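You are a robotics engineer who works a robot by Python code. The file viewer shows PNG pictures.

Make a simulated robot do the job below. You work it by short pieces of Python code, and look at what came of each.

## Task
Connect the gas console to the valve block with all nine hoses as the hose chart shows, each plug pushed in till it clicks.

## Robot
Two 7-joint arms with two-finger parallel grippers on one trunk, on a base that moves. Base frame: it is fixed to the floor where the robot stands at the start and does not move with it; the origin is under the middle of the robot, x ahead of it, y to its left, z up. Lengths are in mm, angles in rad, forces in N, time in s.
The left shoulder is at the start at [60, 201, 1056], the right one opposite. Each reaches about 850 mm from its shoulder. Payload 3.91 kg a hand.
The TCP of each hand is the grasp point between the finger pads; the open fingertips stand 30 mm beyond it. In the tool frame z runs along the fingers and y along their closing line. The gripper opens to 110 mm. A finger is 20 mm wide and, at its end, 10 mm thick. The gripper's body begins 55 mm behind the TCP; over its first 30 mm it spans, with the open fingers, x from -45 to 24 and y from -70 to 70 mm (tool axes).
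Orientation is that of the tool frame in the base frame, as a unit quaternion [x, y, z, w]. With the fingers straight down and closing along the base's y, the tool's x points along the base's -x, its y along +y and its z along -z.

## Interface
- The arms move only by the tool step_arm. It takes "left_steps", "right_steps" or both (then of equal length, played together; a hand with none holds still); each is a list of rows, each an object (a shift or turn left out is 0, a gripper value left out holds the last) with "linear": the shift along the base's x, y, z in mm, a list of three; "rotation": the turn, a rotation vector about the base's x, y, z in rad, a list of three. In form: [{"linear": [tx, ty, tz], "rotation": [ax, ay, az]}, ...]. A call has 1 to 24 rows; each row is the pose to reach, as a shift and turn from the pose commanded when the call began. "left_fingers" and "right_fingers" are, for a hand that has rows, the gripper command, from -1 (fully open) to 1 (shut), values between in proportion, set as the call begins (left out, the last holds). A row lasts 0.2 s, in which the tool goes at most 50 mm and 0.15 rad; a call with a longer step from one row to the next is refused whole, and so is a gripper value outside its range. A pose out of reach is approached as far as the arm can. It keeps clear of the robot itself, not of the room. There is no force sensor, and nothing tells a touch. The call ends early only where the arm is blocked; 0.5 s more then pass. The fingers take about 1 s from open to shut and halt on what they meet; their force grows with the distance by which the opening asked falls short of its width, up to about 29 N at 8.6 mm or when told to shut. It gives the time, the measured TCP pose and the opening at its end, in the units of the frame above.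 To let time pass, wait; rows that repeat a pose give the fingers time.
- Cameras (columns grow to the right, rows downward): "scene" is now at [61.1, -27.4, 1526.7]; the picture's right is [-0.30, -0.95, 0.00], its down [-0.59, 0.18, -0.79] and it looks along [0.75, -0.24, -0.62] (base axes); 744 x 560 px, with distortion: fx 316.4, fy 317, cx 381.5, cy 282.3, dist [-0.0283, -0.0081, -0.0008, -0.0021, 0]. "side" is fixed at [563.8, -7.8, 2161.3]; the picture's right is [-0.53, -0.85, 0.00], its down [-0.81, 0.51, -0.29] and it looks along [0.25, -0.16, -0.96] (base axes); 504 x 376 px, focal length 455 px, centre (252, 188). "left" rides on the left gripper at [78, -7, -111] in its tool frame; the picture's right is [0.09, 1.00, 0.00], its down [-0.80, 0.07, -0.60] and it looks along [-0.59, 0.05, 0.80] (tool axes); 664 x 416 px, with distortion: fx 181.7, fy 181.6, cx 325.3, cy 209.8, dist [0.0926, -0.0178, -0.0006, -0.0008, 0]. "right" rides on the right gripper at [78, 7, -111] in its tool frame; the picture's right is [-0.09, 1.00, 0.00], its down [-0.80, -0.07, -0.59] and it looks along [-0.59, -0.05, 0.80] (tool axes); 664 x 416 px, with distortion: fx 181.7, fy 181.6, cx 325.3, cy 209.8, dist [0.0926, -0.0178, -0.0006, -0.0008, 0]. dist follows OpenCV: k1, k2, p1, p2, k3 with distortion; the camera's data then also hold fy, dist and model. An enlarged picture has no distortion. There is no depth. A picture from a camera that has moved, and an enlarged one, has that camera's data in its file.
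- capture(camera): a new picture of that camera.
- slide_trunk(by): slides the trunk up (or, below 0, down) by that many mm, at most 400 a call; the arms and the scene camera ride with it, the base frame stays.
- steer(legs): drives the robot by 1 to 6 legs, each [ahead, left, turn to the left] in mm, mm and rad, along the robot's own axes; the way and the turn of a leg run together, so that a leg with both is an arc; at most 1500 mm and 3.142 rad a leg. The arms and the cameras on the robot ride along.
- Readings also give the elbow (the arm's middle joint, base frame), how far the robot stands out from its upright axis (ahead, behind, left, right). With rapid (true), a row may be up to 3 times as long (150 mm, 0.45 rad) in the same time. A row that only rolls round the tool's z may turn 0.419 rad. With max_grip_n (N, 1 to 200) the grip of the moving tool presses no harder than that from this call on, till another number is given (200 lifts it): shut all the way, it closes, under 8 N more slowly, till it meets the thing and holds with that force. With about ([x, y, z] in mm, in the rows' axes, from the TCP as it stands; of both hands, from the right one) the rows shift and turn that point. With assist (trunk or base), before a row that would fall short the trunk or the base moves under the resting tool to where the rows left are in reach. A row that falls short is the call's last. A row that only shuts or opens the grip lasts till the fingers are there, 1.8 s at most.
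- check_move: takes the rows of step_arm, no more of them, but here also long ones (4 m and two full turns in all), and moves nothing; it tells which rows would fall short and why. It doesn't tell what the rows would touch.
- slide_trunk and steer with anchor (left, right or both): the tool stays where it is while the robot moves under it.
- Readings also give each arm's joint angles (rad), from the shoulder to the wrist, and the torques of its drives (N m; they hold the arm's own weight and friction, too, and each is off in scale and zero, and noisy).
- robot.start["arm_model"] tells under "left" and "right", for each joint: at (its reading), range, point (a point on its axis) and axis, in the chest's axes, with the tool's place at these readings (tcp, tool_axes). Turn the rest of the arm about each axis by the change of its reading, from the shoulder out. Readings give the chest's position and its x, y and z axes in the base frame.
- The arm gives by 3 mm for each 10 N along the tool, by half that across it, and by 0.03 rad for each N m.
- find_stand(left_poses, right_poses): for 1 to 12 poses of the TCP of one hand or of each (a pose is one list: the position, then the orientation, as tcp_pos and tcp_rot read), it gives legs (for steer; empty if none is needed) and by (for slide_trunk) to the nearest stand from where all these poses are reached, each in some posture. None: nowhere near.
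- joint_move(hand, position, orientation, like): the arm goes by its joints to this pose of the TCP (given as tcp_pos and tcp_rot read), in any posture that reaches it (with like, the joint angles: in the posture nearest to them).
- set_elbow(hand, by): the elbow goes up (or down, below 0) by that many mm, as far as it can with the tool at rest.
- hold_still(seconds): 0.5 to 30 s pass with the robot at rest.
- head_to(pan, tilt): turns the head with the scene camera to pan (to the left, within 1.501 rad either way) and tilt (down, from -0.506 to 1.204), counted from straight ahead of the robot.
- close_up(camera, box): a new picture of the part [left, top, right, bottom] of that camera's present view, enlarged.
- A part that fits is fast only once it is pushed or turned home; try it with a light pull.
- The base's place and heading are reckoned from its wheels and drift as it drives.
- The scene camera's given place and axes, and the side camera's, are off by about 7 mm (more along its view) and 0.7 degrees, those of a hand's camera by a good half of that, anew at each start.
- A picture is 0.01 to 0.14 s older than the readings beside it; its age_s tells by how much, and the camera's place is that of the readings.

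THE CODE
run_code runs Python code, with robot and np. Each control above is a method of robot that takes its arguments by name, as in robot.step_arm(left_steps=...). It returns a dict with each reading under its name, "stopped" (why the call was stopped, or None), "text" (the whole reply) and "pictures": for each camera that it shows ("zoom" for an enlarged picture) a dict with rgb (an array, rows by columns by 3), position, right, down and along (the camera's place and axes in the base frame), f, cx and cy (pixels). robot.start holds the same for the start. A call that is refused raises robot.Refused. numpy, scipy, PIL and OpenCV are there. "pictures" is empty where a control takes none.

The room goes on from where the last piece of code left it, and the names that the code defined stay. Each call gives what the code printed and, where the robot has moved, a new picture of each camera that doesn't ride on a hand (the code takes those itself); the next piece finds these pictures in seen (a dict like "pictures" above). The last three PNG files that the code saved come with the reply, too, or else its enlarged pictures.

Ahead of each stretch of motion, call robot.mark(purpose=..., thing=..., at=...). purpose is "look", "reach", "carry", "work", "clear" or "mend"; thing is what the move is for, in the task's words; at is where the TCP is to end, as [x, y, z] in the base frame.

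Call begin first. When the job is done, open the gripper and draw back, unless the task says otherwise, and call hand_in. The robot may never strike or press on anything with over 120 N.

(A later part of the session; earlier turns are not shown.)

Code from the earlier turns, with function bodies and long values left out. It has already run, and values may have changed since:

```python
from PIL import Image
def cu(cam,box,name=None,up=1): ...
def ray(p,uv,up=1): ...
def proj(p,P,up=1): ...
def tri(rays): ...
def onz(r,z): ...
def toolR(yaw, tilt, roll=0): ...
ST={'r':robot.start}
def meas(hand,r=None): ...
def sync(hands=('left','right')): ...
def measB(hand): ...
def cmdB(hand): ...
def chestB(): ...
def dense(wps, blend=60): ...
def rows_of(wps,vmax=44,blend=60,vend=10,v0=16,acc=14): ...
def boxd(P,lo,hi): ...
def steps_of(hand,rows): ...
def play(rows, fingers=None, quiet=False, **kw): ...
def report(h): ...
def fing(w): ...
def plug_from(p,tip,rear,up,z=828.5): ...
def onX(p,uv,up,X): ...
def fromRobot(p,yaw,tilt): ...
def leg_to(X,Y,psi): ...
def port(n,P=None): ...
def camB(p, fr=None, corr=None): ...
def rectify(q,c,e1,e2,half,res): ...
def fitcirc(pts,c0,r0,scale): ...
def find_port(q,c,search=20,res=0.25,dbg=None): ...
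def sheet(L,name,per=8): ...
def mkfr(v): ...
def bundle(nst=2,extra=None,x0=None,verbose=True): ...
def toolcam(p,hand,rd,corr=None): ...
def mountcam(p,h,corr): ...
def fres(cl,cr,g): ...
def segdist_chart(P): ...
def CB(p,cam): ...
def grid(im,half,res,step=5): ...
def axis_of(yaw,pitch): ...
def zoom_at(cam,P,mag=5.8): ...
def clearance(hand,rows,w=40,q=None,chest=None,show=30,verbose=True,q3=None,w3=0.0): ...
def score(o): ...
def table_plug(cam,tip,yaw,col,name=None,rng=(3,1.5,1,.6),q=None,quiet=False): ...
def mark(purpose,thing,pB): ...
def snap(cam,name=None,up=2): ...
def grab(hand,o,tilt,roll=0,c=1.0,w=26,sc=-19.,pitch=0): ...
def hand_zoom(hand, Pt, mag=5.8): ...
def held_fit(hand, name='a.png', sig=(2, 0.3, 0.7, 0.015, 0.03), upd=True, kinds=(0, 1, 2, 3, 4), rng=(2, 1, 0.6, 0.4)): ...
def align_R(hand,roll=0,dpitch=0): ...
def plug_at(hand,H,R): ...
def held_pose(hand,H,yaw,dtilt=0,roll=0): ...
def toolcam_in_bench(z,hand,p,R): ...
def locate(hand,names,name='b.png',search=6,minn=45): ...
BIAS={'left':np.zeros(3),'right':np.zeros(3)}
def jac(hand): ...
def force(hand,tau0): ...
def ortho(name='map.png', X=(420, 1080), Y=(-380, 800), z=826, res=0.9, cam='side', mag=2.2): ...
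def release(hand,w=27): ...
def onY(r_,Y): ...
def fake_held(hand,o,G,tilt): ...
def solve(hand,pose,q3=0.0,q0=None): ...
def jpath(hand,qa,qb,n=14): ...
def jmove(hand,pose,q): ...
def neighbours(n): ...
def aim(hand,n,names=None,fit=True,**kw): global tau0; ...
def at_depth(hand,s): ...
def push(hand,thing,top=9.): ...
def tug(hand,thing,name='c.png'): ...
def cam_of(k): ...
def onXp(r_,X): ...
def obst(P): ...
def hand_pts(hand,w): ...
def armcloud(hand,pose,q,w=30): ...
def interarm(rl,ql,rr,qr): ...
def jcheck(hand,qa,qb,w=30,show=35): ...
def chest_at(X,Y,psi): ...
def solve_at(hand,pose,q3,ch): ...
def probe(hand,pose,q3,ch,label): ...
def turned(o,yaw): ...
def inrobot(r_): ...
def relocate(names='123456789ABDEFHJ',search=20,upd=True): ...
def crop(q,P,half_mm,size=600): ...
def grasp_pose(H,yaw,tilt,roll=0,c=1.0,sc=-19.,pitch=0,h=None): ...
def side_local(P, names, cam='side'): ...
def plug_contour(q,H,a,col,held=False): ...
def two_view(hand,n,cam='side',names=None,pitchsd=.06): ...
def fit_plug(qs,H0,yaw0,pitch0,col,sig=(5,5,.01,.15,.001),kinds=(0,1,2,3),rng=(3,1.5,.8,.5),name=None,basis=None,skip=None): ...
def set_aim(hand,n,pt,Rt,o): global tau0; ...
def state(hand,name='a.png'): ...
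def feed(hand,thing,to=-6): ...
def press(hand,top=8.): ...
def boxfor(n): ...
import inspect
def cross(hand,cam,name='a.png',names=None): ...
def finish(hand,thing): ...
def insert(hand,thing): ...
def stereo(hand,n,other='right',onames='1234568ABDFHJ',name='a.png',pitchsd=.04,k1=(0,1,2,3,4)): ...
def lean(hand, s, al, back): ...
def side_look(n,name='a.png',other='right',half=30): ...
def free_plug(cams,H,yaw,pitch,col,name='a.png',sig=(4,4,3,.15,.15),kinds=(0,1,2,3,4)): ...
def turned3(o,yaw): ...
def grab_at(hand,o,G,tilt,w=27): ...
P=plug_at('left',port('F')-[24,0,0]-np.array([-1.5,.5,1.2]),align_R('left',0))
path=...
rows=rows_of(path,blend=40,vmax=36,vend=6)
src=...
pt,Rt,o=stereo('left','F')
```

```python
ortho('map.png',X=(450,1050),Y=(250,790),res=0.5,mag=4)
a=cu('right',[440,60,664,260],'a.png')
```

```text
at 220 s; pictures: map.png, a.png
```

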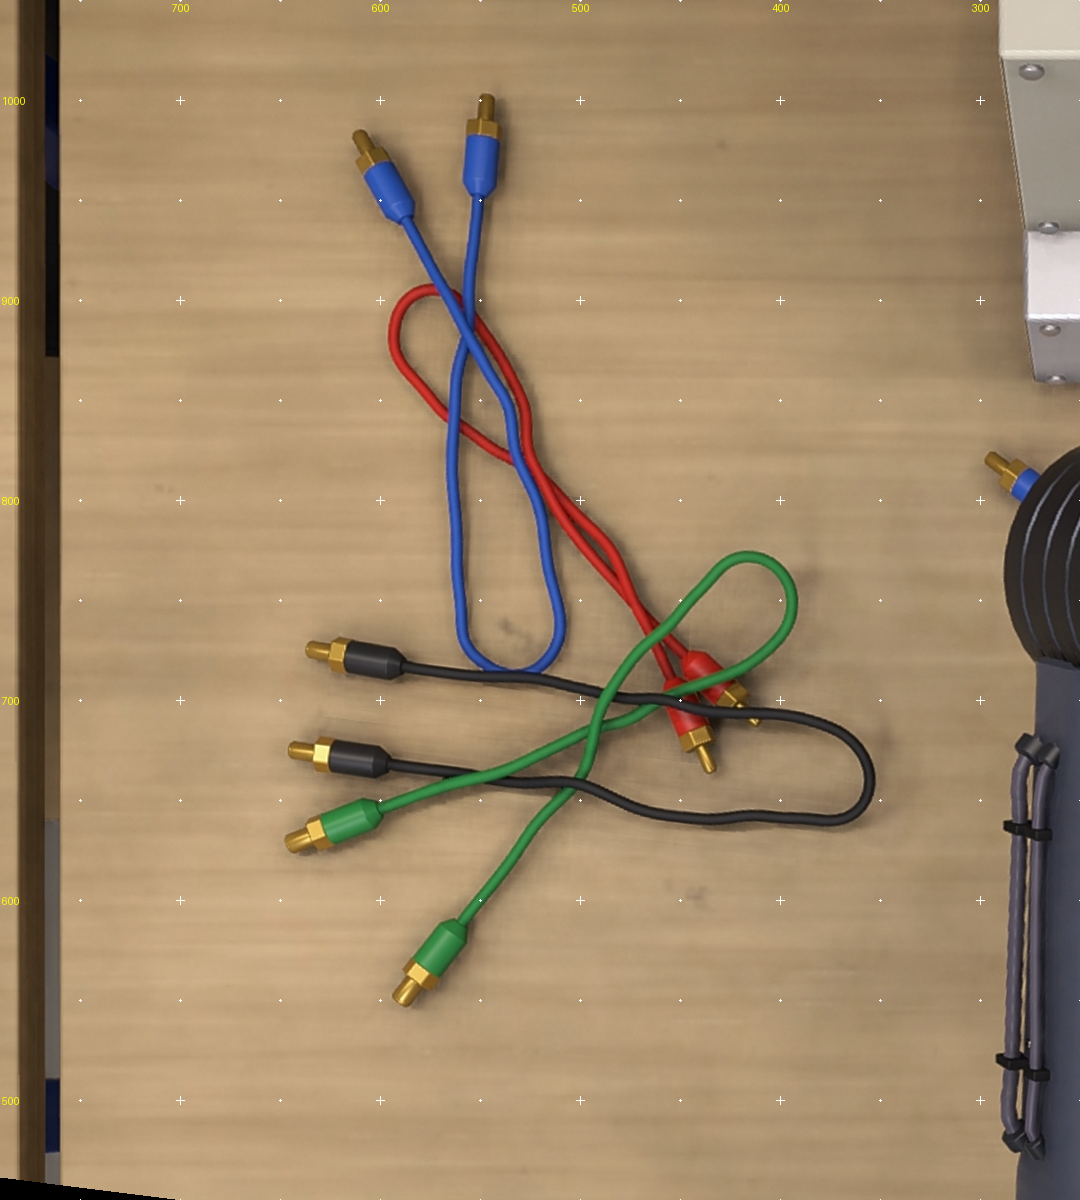

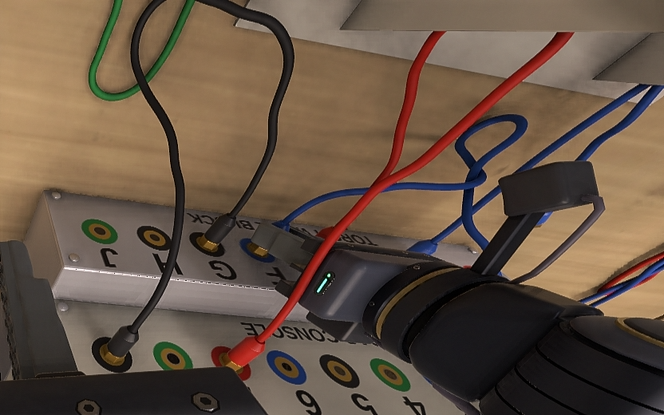

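```python
oB=table_plug('side',(675,646),86,'black',name='a.png')
G=grasp_pose(oB['H'],oB['yaw'],28,0,sc=-21); preG=(G[0]-45*G[1][:,2],G[1])
c=cmdB('left'); c=(c[0]+[2.5,0,0],c[1])
path=[c,(c[0]+[-8,2,45],toolR(0,16)),(np.array([820,-45,1010.]),toolR(0,10)),(np.array([820,20,1055.]),toolR(0,10)),(np.array([820,250,1055.]),toolR(15,10)),(np.array([750,470,1000.]),toolR(55,18)),(preG[0]+[8,-12,35],toolR(82,26)),preG]
rl=rows_of(path,blend=50); ql=clearance('left',rl,27); print(ql[::3].round(2)); clearance('left',[G],26,q=ql[-1])
fake_held('left',oB,G,28)
path=[G,(G[0]+[-10,0,30],G[1]),held_pose('left',[605,630,900],98,3),held_pose('left',[620,560,1050],85,15),held_pose('left',[700,480,1250],55,22),held_pose('left',[780,420,1420],25,22),held_pose('left',[890,250,1460],0,22),held_pose('left',[895,-150,1460],0,22),held_pose('left',[895,-150,1290],0,10),held_pose('left',[868,-10,1170],0,0),plug_at('left',port('5')-[24,0,0],align_R('left',0))]
rows=rows_of(path); qs=clearance('left',rows,17,q=ql[-1]); print(qs[::3].round(2))
interarm(rows,qs,[cmdB('right')],np.array([ST['r']['right_joint angles']]))
```

```text
side black tip [675.2 644.3 828.5] yaw 81.7 [{0: (20, 0.04), 1: (14, 0.04), 2: (19, -0.04), 3: (13, -0.05)}]
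22 rows; {'fing-valve': (13, 0), 'fing-G': (26, 0), 'fing-E': (25, 0), 'fing-F': (4, 0), 'body-7': (30, 0)} | q_end [ 1.19  0.74  0.6   1.83 -1.79  0.84  2.04] elbow [ 446.6  508.6 1307.2] min|q6| 0.84 max dq 0.15
[[-0.1  1.3  0.8  1.4 -1.6  1.1  1.4]
 [-0.   1.1  0.9  1.4 -1.3  1.3  1.2]
 [ 0.2  0.9  1.   1.6 -1.2  1.3  1.1]
 [ 0.6  0.8  1.   1.7 -1.2  1.2  1. ]
 [ 0.8  0.7  1.   1.8 -1.2  1.1  1.2]
 [ 1.1  0.6  0.9  1.8 -1.3  0.9  1.4]
 [ 1.2  0.6  0.7  1.9 -1.6  0.9  1.8]
 [ 1.2  0.7  0.6  1.8 -1.8  0.8  2. ]]
1 rows; {'fing-table': (1, 0)} | q_end [ 1.19  0.86  0.55  1.73 -1.87  0.81  2.05] elbow [ 455.3  523.  1272.8] min|q6| 0.81 max dq 0.00
42 rows; {'fing-table': (16, 0), 'reach-': (-12, 28)} | q_end [-0.01  1.08  0.84  1.59 -1.61  1.15  1.45] elbow [ 659.1  277.2 1294.9] min|q6| 0.77 max dq 0.31
[[ 1.2  0.8  0.6  1.8 -1.8  0.8  2. ]
 [ 1.2  0.6  0.6  2.  -1.7  0.9  2.2]
 [ 1.2  0.2  0.7  2.2 -1.6  1.   2.1]
 [ 1.1 -0.2  0.7  2.1 -1.2  0.8  1.6]
 [ 0.8 -0.3  0.6  1.9 -0.9  0.8  1. ]
 [ 0.6 -0.2  0.5  1.5 -0.6  1.   0.4]
 [ 0.3  0.1  0.7  1.2 -0.7  1.2  0.4]
 [-0.   0.3  0.8  1.  -1.   1.3  0.5]
 [-0.4  0.6  0.7  0.8 -1.2  1.5  0.7]
 [-0.8  0.9  0.6  0.2 -1.4  1.6  0.6]
 [-0.9  1.1  0.8  0.2 -1.6  1.6  0.7]
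 [-0.5  1.   0.9  0.9 -1.4  1.6  1.1]
 [-0.1  0.9  1.   1.4 -1.4  1.4  1.2]
 [-0.   1.   0.9  1.6 -1.5  1.2  1.4]]
arms apart min 202 at 31
at 220 s; pictures: a.png
```

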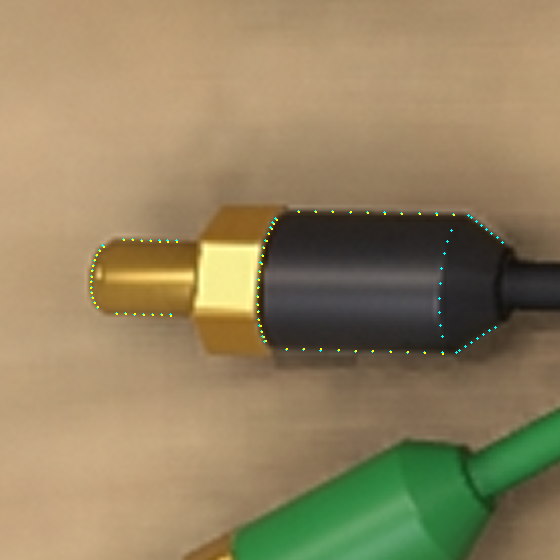

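```python
mark('clear','blue plug in port F',c[0]+[-8,2,45]); release('left',27)
mark('reach','black hose plug',G[0])
play({'left':rl},fingers={'left':fing(24)} if False else None)
oH=table_plug('left',oB['tip'],oB['yaw'],'black',name='a.png'); snap('left','b.png',1.5)
ortho('map.png',X=(620,1000),Y=(-330,330),res=0.55,mag=4)
```

```text
left t 225.1 tcpB [666.5 579.  891.9] err [ 0.9  0.2 -0.3] roterr(mrad) [3.7 2.2 0.8] w 26.7 q [ 1.17  0.73  0.58  1.84 -1.79  0.84  2.05] elbowB [ 443.5  509.1 1307.2] chest z 1143.5
left black tip [674.3 645.8 828.5] yaw 81.8 [{0: (17, -0.0), 1: (8, -0.0), 2: (17, -0.04), 3: (13, 0.04)}]
at 225 s; pictures: scene, side, a.png, b.png, map.png
```

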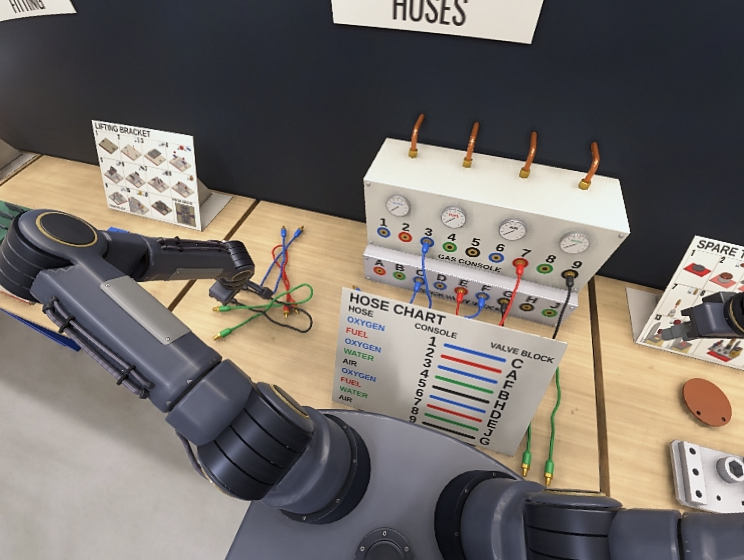

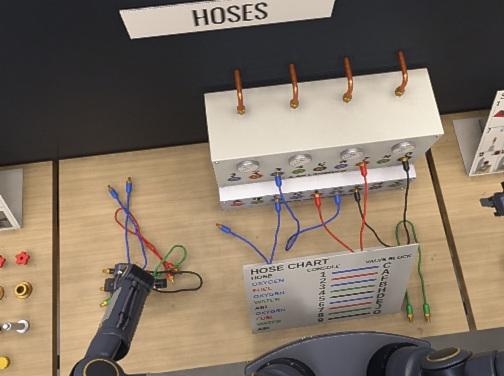

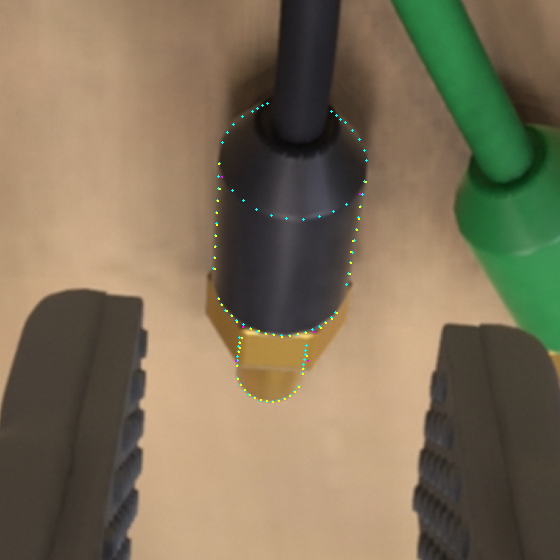

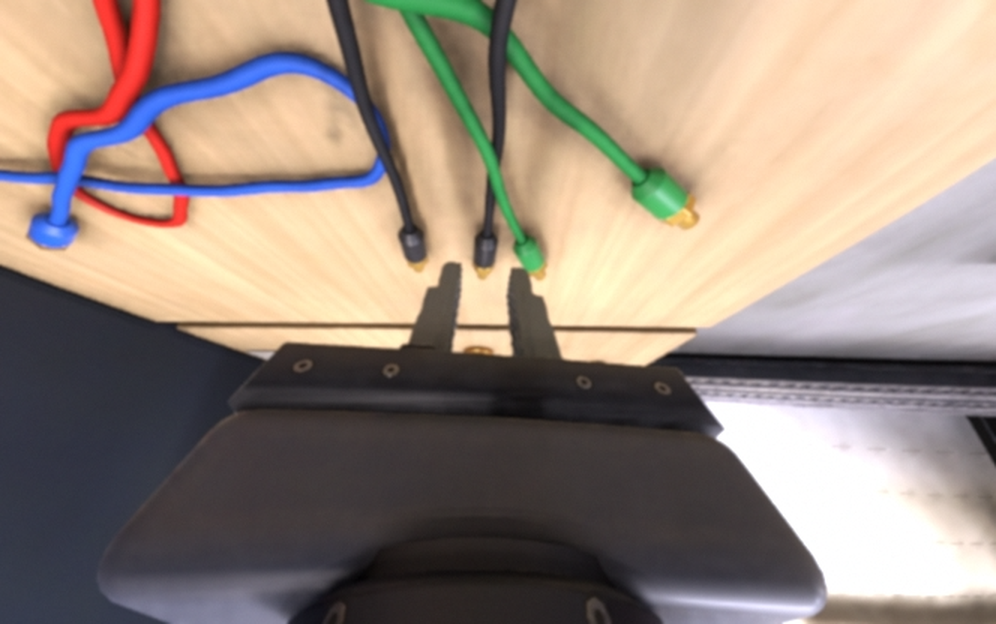

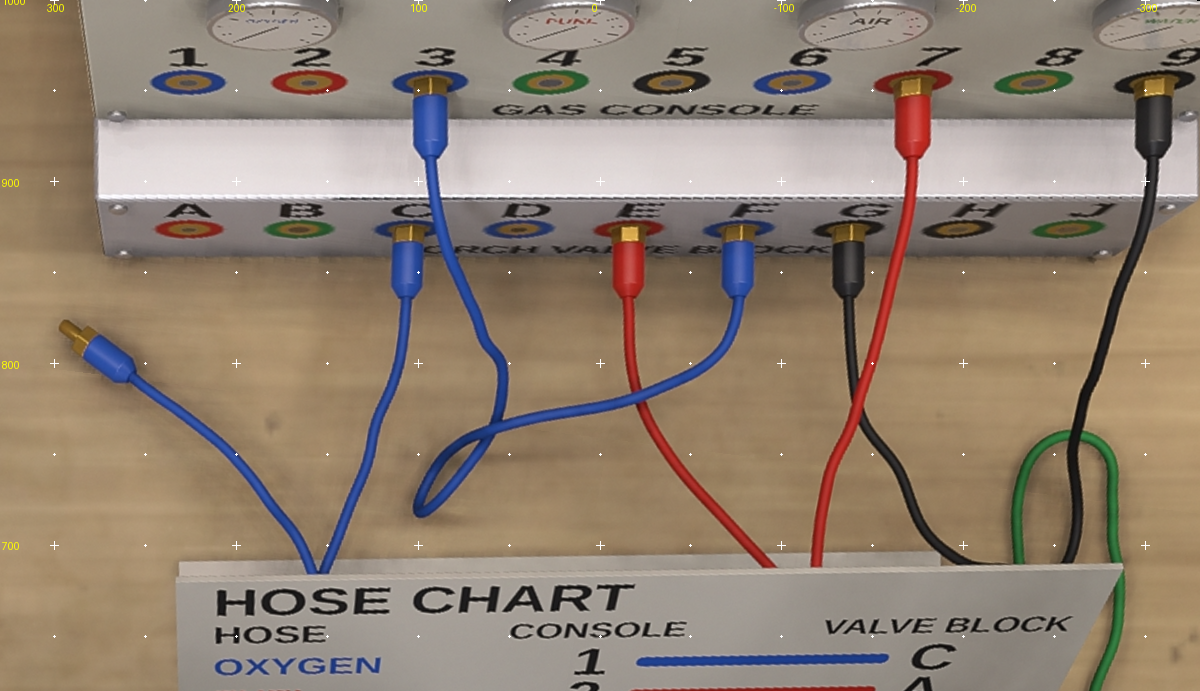

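```python
G=grasp_pose(oH['H'],oH['yaw'],28,0,sc=-21); G=(G[0]+[0.6,0,0],G[1])
if grab_at('left',oH,G,28,w=21.5):
    path=[G,(G[0]+[-3,0,28],G[1]),held_pose('left',[610,632,895],96,3),held_pose('left',[615,590,1000],90,12),held_pose('left',[660,520,1150],70,20)]
    rows=rows_of(path,vmax=34,blend=40); clearance('left',rows,17)
    mark('carry','black hose to port 5',port('5')-[52,0,-25]); play({'left':rows})
    held_fit('left','b.png',sig=(2,.3,.7,.015,.05))
    a=cu('scene',[170,220,370,370],'a.png')
```

```text
down err [ 0.4 -0.2  0.3]
left t 227.8 tcpB [668.7 600.8 852.3] err [ 0.2 -0.3 -0.2] roterr(mrad) [ 2.1  3.4 -0.9] w 15.1 q [ 1.17  0.84  0.53  1.74 -1.86  0.8   2.05] elbowB [ 458.2  522.4 1275. ] chest z 1143.5
13 rows; {'fing-table': (16, 0)} | q_end [ 1.05 -0.13  0.76  2.16 -1.36  0.85  1.77] elbow [ 337.8  306.9 1471.3] min|q6| 0.80 max dq 0.10
left t 231.5 tcpB [ 648.8  485.  1162.3] err [1.  0.3 0.4] roterr(mrad) [ 0.6  0.4 -0.2] w 15.6 q [ 1.05 -0.13  0.75  2.17 -1.36  0.85  1.77] elbowB [ 336.7  304.7 1471.5] chest z 1143.1
held: dH [ 2.7 -0.6  0.6] dtip [ 2.7 -0.6  0.6] yaw 0.0 pitch 0.1 [{0: (12, -0.01), 1: (5, 0.2), 2: (17, -0.02), 3: (13, -0.0), 4: (5, -0.18)}]
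at 232 s; pictures: scene, side, b.png, a.png
```

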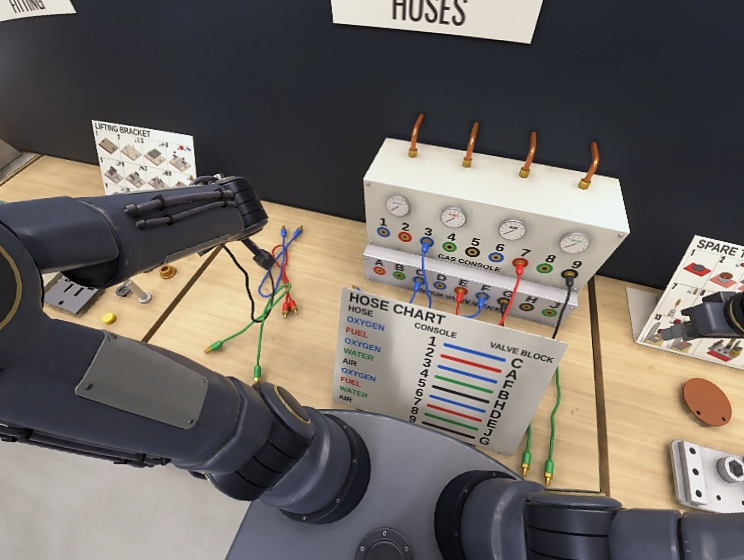

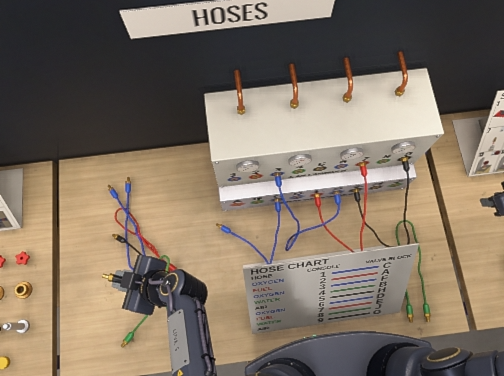

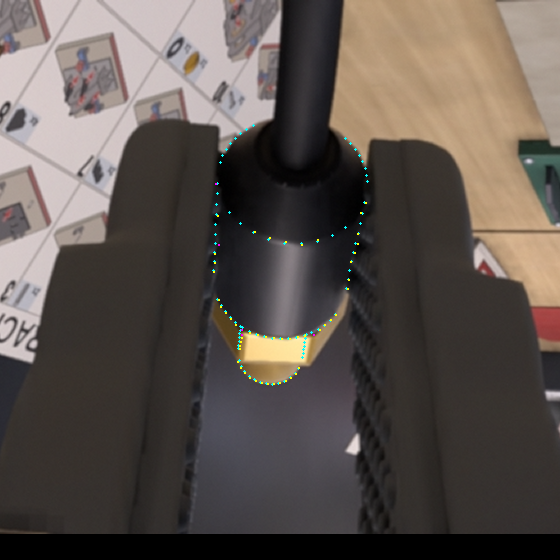

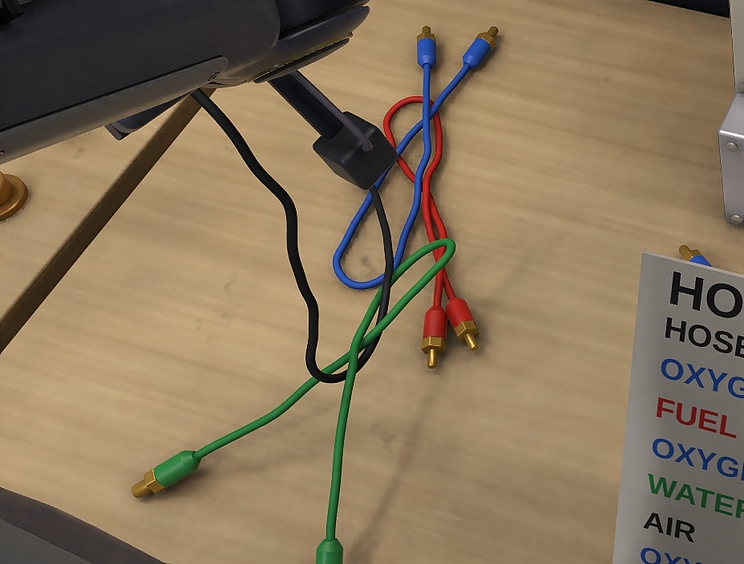

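```python
a=CB(cu('scene',[170,260,350,396],'a.png'),'scene')
ortho('map.png',X=(400,1000),Y=(250,790),res=0.6,mag=4)
ortho('b.png',X=(400,1000),Y=(250,790),res=0.6,mag=4,cam='scene')
```

```text
at 232 s; pictures: a.png, map.png, b.png
```

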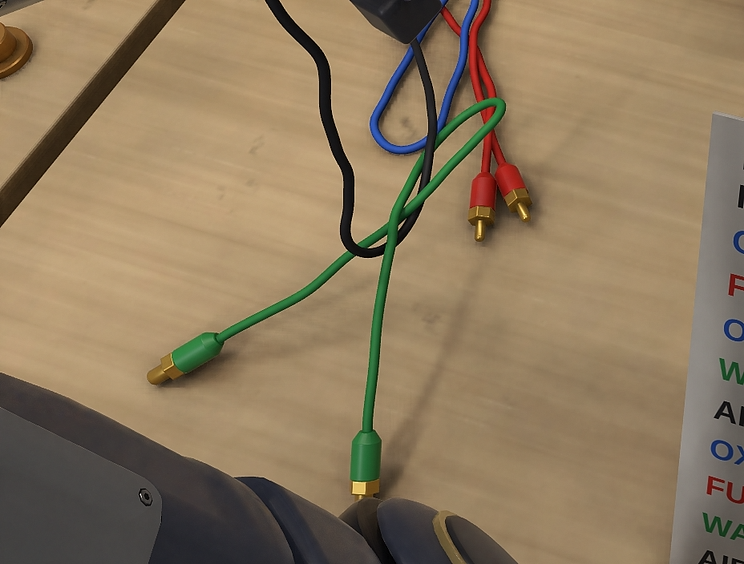

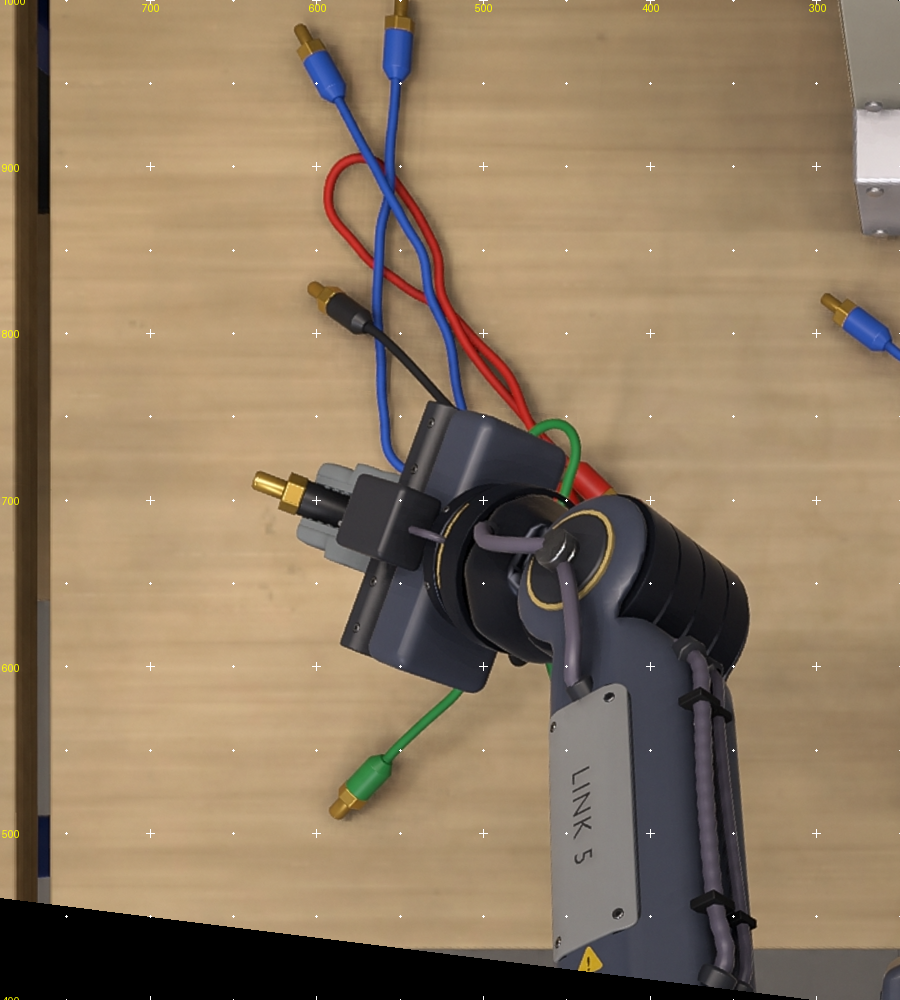

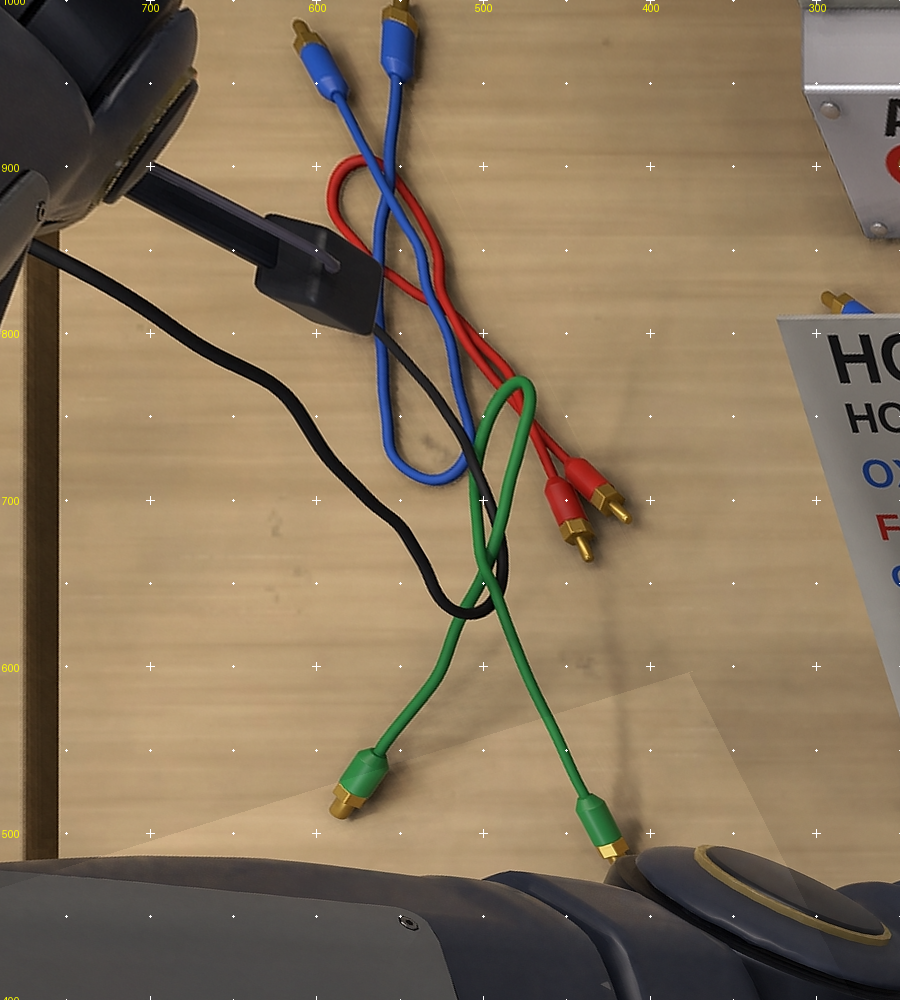

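```python
path=[cmdB('left'),held_pose('left',[700,500,1280],55,24),held_pose('left',[730,480,1380],40,25)]
rows=rows_of(path,vmax=30); qs=clearance('left',rows,17); print(qs[-1])
play({'left':rows})
held_fit('left','b.png',sig=(2,.3,.7,.015,.05))
a=CB(cu('scene',[150,200,390,380],'a.png'),'scene')
```

```text
10 rows; {} | q_end [ 0.62 -0.32  0.44  1.64 -0.69  0.9   0.61] elbow [ 272.8  278.3 1466.2] min|q6| 0.78 max dq 0.14
[ 0.6 -0.3  0.4  1.6 -0.7  0.9  0.6]
left t 233.9 tcpB [ 699.   453.9 1387.8] err [ 0.  -0.1  0.9] roterr(mrad) [-0.2  2.5 -0.9] w 15.6 q [ 0.64 -0.33  0.45  1.65 -0.67  0.9   0.59] elbowB [ 272.6  274.9 1468.1] chest z 1143.6
held: dH [ 2.5 -0.6  0.7] dtip [ 2.5 -0.6  0.8] yaw -0.2 pitch 0.2 [{0: (10, 0.01), 1: (5, 0.0), 2: (19, -0.02), 3: (13, -0.0), 4: (8, 0.03)}]
at 236 s; pictures: scene, side, b.png, a.png
```

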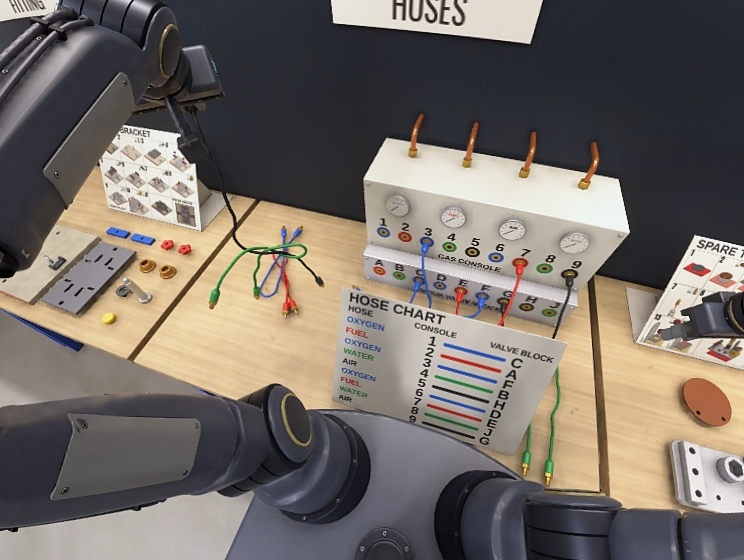

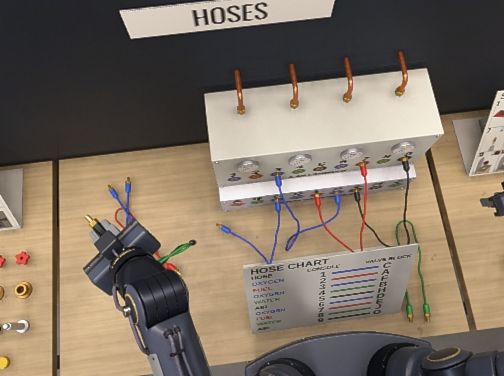

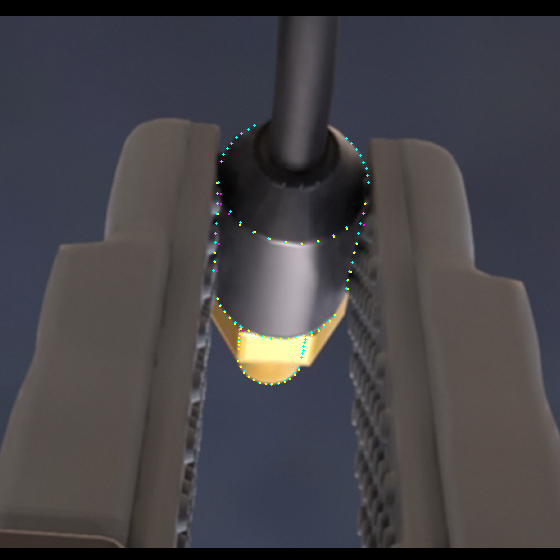

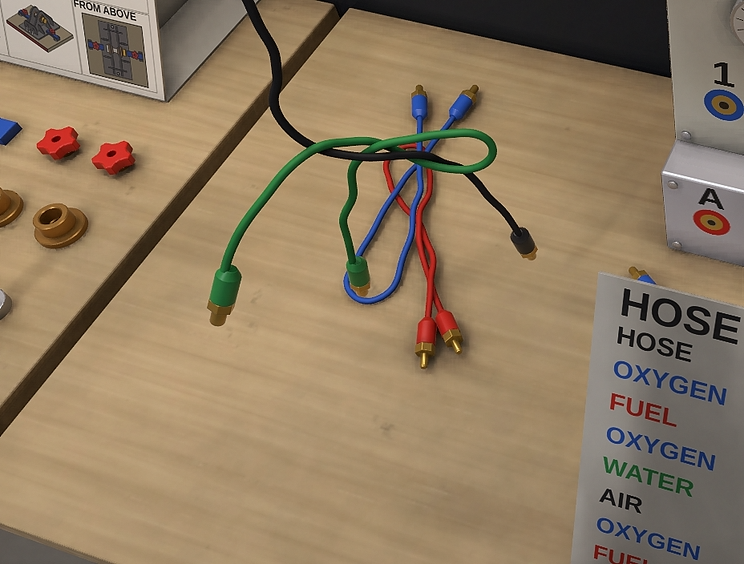

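```python
a=CB(cu('scene',[200,215,330,313],'a.png'),'scene'); b=CB(cu('side',[125,215,215,283],'b.png'),'side'); snap('left','c.png',1.5)
```

```text
at 240 s; pictures: a.png, b.png, c.png
```

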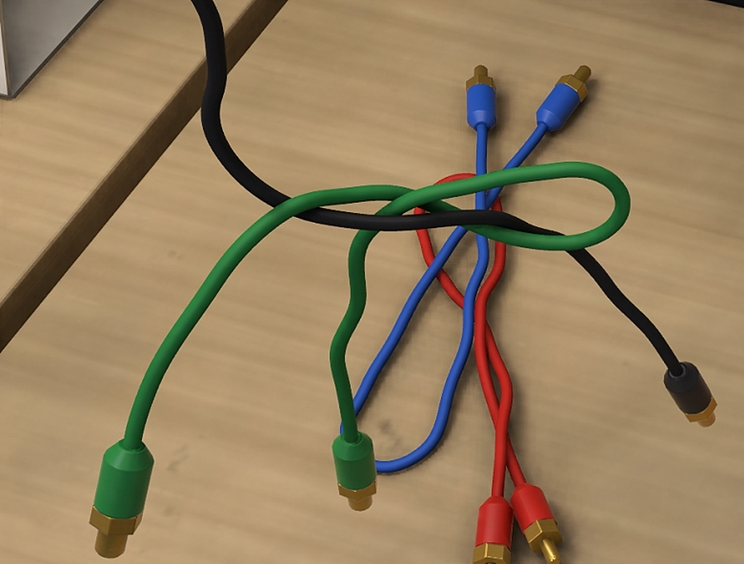

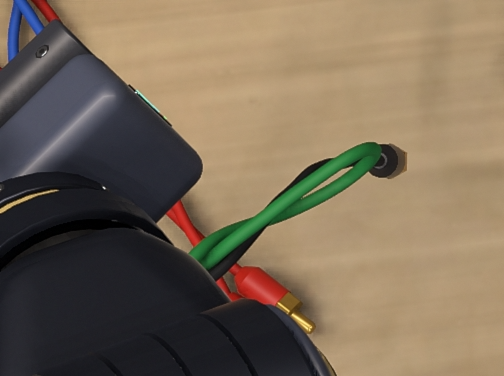

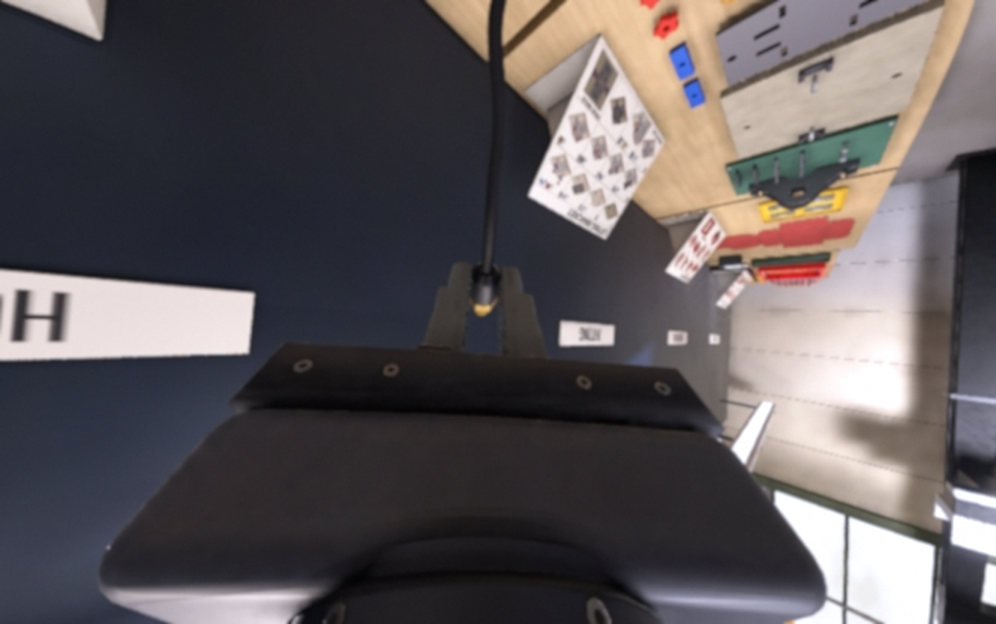

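```python
print('U',tri([ray(a,(624,200)),ray(b,(376,150))]))
print('black tail rear',tri([ray(a,(676,372)),ray(b,(380,160))]))
print('black hump',tri([ray(a,(500,218)),ray(b,(318,166))]))
print('green cross',tri([ray(a,(410,198)),ray(b,(245,228))]))
for uv,wpx in (((124,480),52),((354,460),39)):
    o_,d_=ray(a,uv); dist=a['f']*16.4/wpx/(d_@a['along']); print('plug',o_+dist*d_)
print(cmdB('left')[0],cmdB('right')[0],chestB()[0],a['position'])
print(ST['r']['text'][:1500])
```

```text
U (array([ 730. ,  343.4, 1071.1]), [0.3410940319862855, 0.3410940319862141])
black tail rear (array([753.2, 359.1, 922.1]), [0.1958109546920406, 0.19581095469224352])
black hump (array([ 718. ,  378. , 1068.9]), [11.899979811847661, 11.89997981184764])
green cross (array([ 695.3,  403. , 1093.1]), [5.816973129857032, 5.816973129856807])
plug [ 542.5  418.2 1115.9]
plug [645.9 451.3 962. ]
[ 699.   454.  1386.9] [ 740. -400. 1090.] [ 300.3   25.7 1143.6] [ 339.5   48.5 1589.9]
clock: 233.9
left_tcp_pos: [820.2, 130.4, 1387.8]
left_tcp_rot: [-0.121, 0.887, 0.061, 0.441]
left_grip_width: 15.6
left_joint angles: [0.637, -0.326, 0.45, 1.648, -0.672, 0.897, 0.59]
left_joint torques: [0.01, -6.81, 0.79, -5.97, -0.6, -0.63, -0.02]
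left_elbow: [357.9, 143.3, 1468.1]
right_tcp_pos: [505.4, -663.8, 1090.8]
right_tcp_rot: [0.081, 0.988, -0.01, 0.129]
right_grip_width: 29.7
right_joint angles: [1.319, 0.414, 1.1, 1.695, -0.665, 0.995, -0.321]
right_joint torques: [-2.23, -13.2, 4.26, -4.3, 0.08, -0.24, 0.09]
right_elbow: [183.7, -523.4, 1390.3]
left joints allow a turn about the tool's z of: [3.665, -3.665]
trunk travel left (down, up): [-588.0, 2.0]
robot x, y, heading: [278.7, -96.7, -0.425]
stands out: [473.0, 287.0, 461.0, 500.0]
chest position: [280.3, -95.1, 1143.6]
chest axes: [[0.9109, -0.4126, -0.0009], [0.4126, 0.9109, 0.0004], [0.0007, -0.0008, 1.0]]
head pan, tilt: [0.298, 0.948]
at 240 s; pictures: none, as the robot has not moved
```

```python
a=CB(cu('scene',[200,215,330,313],'a.png'),'scene'); b=CB(cu('side',[125,215,215,283],'b.png'),'side')
print(onz(ray(b,(195,258)),1100),onz(ray(b,(376,150)),1071))
Uap=np.array([730,343.4,1071.])
def pinch(U,yaw,tilt,deep=14):
    R=toolR(yaw,tilt); return U-R@np.array([0,0,30.-deep]),R
ql0=np.array([ST['r']['left_joint angles']])
for tilt in (22,30):
    GR=pinch(Uap,118,tilt); preR=(GR[0]-70*GR[1][:,2],GR[1])
    path=[cmdB('right'),(np.array([760,-250,1170.]),toolR(30,15)),(np.array([780,100,1180.]),toolR(85,tilt)),preR,GR]
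    rr=rows_of(path,blend=50); qr=clearance('right',rr,40); print(qr[::4].round(2)); interarm([cmdB('left')],ql0,rr,qr)
    END=pinch(np.array([620,420,880.]),100,tilt)
    r2=rows_of([GR,END]); q2=clearance('right',r2,6,q=qr[-1])
    l2=rows_of([cmdB('left'),held_pose('left',[700,520,1520],45,32)]); ql=clearance('left',l2,16); interarm(l2,ql,r2,q2)
```

```text
[ 688.4  419.4 1100. ] [ 729.8  343.7 1071. ]
21 rows; {} | q_end [-0.59  1.48  1.07  0.6  -0.94  1.46 -0.93] elbow [ 637.3  -10.  1238.2] min|q6| 1.01 max dq 0.21
[[ 1.3  0.4  1.1  1.7 -0.7  1.  -0.3]
 [ 1.   0.4  1.2  1.7 -0.6  1.2 -0.2]
 [ 0.5  0.6  1.2  1.6 -0.7  1.2 -0.2]
 [ 0.   0.9  1.1  1.3 -0.8  1.3 -0.4]
 [-0.4  1.3  1.1  0.8 -0.9  1.5 -0.8]
 [-0.6  1.5  1.1  0.6 -0.9  1.5 -0.9]]
arms apart min 124 at 18
8 rows; {'fore-chart': (-6, 7), 'upper-chart': (30, 7)} | q_end [-0.68  1.71  0.86  0.89 -1.11  0.92 -0.28] elbow [ 617.6   39.2 1171.3] min|q6| 0.92 max dq 0.12
6 rows; {} | q_end [ 0.66 -0.27  0.5   1.21 -0.71  1.14  0.46] elbow [ 286.9  286.6 1468.9] min|q6| 0.92 max dq 0.11
arms apart min 151 at 0
21 rows; {} | q_end [-0.5   1.47  1.11  0.71 -0.88  1.36 -0.94] elbow [ 654.2  -36.9 1230. ] min|q6| 1.01 max dq 0.19
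[[ 1.3  0.4  1.1  1.7 -0.7  1.  -0.3]
 [ 1.   0.4  1.2  1.7 -0.6  1.2 -0.2]
 [ 0.6  0.6  1.2  1.7 -0.7  1.2 -0.2]
 [ 0.1  0.9  1.2  1.4 -0.8  1.2 -0.4]
 [-0.3  1.3  1.1  0.9 -0.8  1.4 -0.8]
 [-0.5  1.5  1.1  0.7 -0.9  1.4 -0.9]]
arms apart min 158 at 18
8 rows; {'fore-chart': (-24, 7), 'upper-chart': (26, 7)} | q_end [-0.6   1.69  0.83  1.02 -1.11  0.73 -0.27] elbow [ 635.    16.2 1172.8] min|q6| 0.73 max dq 0.12
6 rows; {} | q_end [ 0.66 -0.27  0.5   1.21 -0.71  1.14  0.46] elbow [ 286.9  286.6 1468.9] min|q6| 0.92 max dq 0.11
arms apart min 167 at 7
at 240 s; pictures: a.png, b.png
```

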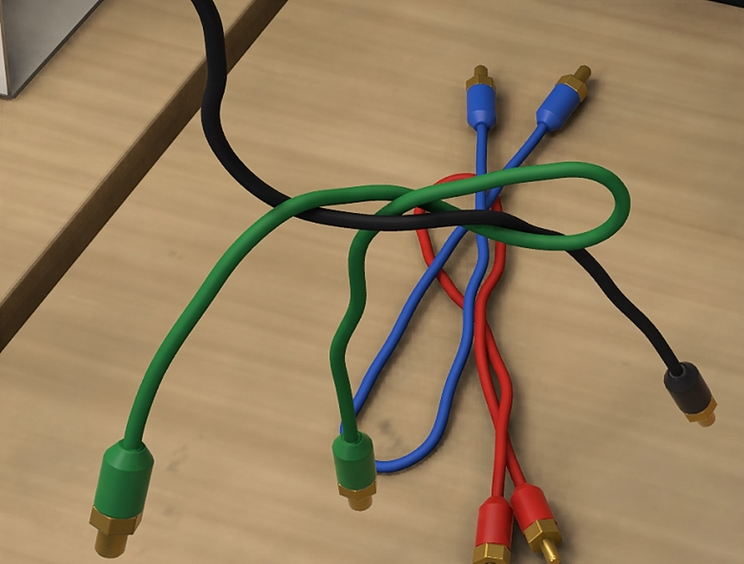

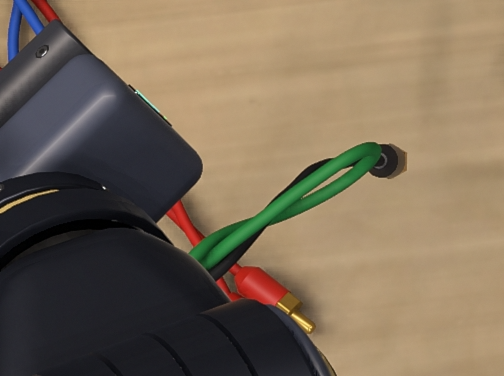

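```python
GR=pinch(Uap,118,24); preR=(GR[0]-70*GR[1][:,2],GR[1])
path=[cmdB('right'),(np.array([760,-250,1170.]),toolR(30,15)),(np.array([780,100,1180.]),toolR(85,22)),preR]
rr=rows_of(path,blend=50); qr=clearance('right',rr+[GR],40)
for U,yaw,tilt in (([620,400,910],100,12),([590,380,910],92,12),([560,380,900],88,10),([600,400,930],95,16),([560,360,890],85,5)):
    END=pinch(np.array(U,float),yaw,tilt); print(U,yaw,tilt,end=' '); q2=clearance('right',rows_of([GR,END]),6,q=qr[-1],show=45)
```

```text
21 rows; {} | q_end [-0.57  1.48  1.08  0.63 -0.93  1.43 -0.92] elbow [ 642.1  -17.1 1236.2] min|q6| 1.01 max dq 0.17
[620, 400, 910] 100 12 7 rows; {'cam-chart': (25, 3), 'fore-chart': (30, 6)} | q_end [-0.76  1.66  0.86  0.82 -1.08  1.15 -0.27] elbow [ 603.2   51.5 1194.7] min|q6| 1.15 max dq 0.15
[590, 380, 910] 92 12 8 rows; {'cam-chart': (1, 4), 'fore-chart': (45, 6)} | q_end [-0.73  1.58  0.8   1.06 -1.11  1.05  0.03] elbow [ 609.3   37.2 1220.3] min|q6| 1.05 max dq 0.17
[560, 380, 900] 88 10 8 rows; {'cam-chart': (4, 3)} | q_end [-0.79  1.58  0.77  1.09 -1.11  1.05  0.18] elbow [ 595.9   50.8 1223.9] min|q6| 1.05 max dq 0.20
[600, 400, 930] 95 16 7 rows; {'cam-chart': (5, 3)} | q_end [-0.73  1.58  0.84  0.99 -1.1   1.04 -0.08] elbow [ 610.    36.9 1218.9] min|q6| 1.04 max dq 0.18
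[560, 360, 890] 85 5 9 rows; {'cam-chart': (2, 4)} | q_end [-0.8   1.58  0.75  1.09 -1.09  1.12  0.22] elbow [ 595.1   52.1 1222.5] min|q6| 1.12 max dq 0.18
at 240 s; pictures: none, as the robot has not moved
```

```python
mark('mend','green hose hooked on the black one',GR[0])
play({'right':rr},fingers={'right':fing(36)})
snap('right','c.png',1.5)
a=CB(cu('scene',[230,200,360,298],'a.png'),'scene'); z=zoom_at('right',Uap,3.0); Image.fromarray(z['rgb']).save('b.png'); print(proj(z,Uap),proj(a,Uap))
```

```text
right t 244.9 tcpB [ 745.3  311.4 1149.3] err [-1.2 -1.2 -0.3] roterr(mrad) [-4.8  0.5 -0.6] w 35.8 q [-0.58  1.37  1.09  0.58 -0.88  1.56 -0.95] elbowB [ 640.   -29.1 1268.5] chest z 1143.6
[[330.8 203.2]] [[455.9 287.1]]
at 245 s; pictures: scene, side, c.png, a.png, b.png
```

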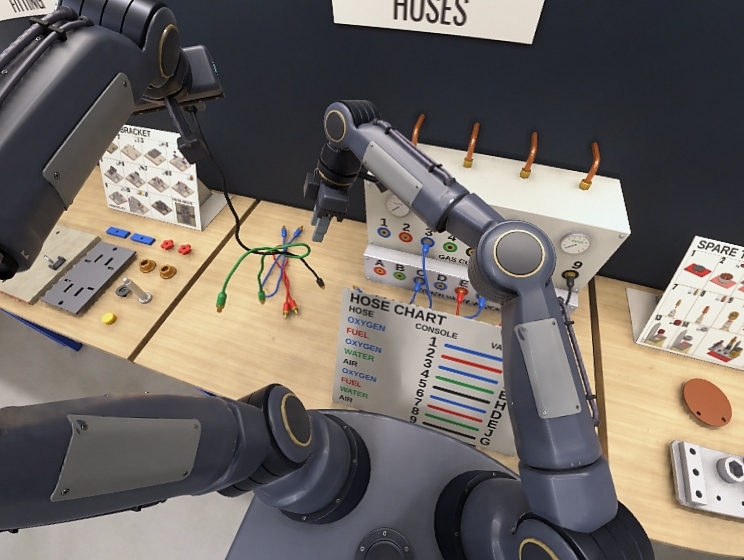

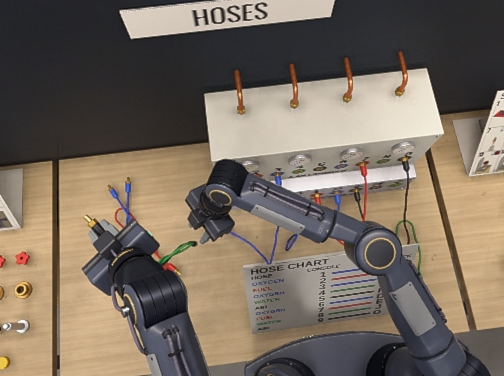

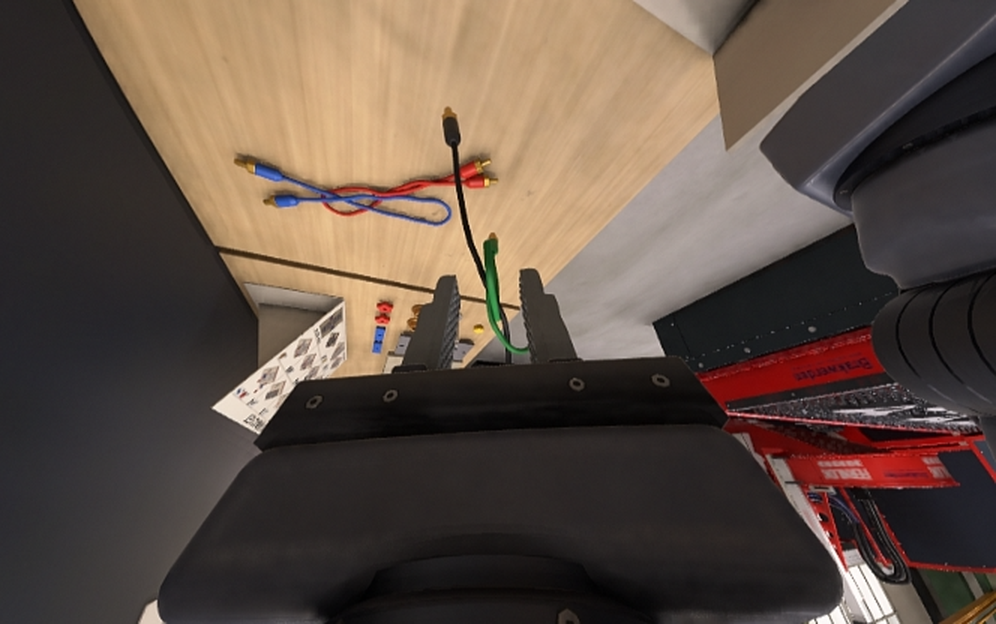

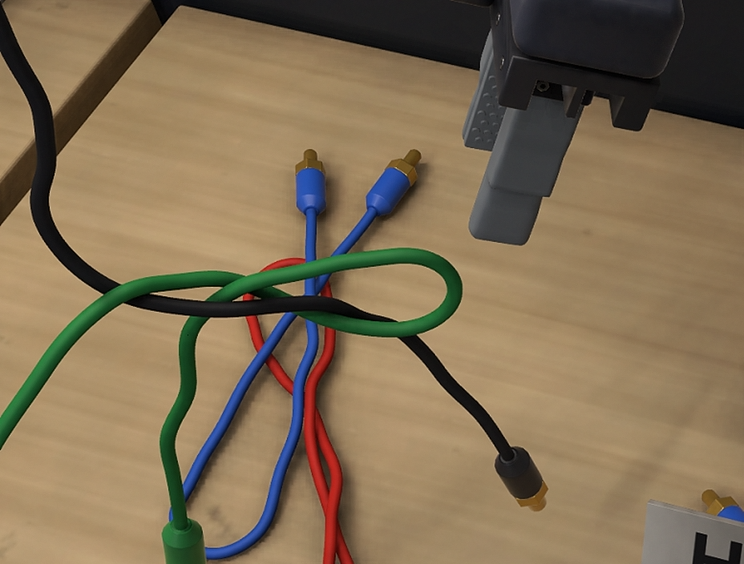

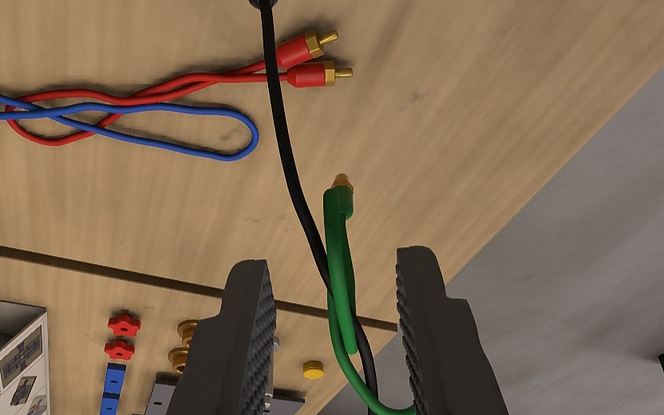

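```python
GR=pinch(Uap+2.5*axis_of(np.radians(118),0),118,24,deep=13)
rows=rows_of([cmdB('right'),GR],vmax=28,vend=6); play({'right':rows},quiet=True)
play({'right':[GR]},fingers={'right':1})
a=CB(cu('scene',[230,200,360,298],'a.png'),'scene'); snap('right','c.png',1.5)
END=pinch(np.array([585,395,900.]),92,10); MID=pinch(np.array([690,410,1000.]),108,17)
r2=rows_of([GR,MID,END],vmax=30); q2=clearance('right',r2,6,show=45)
l2=rows_of([cmdB('left'),held_pose('left',[700,500,1500],40,32)],vmax=14,v0=8,vend=5); ql=clearance('left',l2,16); interarm(l2,ql,r2,q2)
```

```text
right t 247.1 tcpB [ 732.4  337.6 1086.7] err [ 0.3 -1.9  0.2] roterr(mrad) [ 0.9  5.2 -1.7] w 5.5 q [-0.56  1.47  1.1   0.65 -0.94  1.43 -0.91] elbowB [ 644.9  -20.5 1237.8] chest z 1144.0
10 rows; {'cam-chart': (36, 7)} | q_end [-0.79  1.64  0.82  0.93 -1.11  1.12 -0.01] elbow [ 595.2   57.  1203.9] min|q6| 1.12 max dq 0.14
10 rows; {} | q_end [ 0.59 -0.34  0.43  1.34 -0.63  1.06  0.41] elbow [ 265.8  277.9 1465.1] min|q6| 0.91 max dq 0.04
arms apart min 118 at 9
at 247 s; pictures: scene, side, a.png, c.png
```

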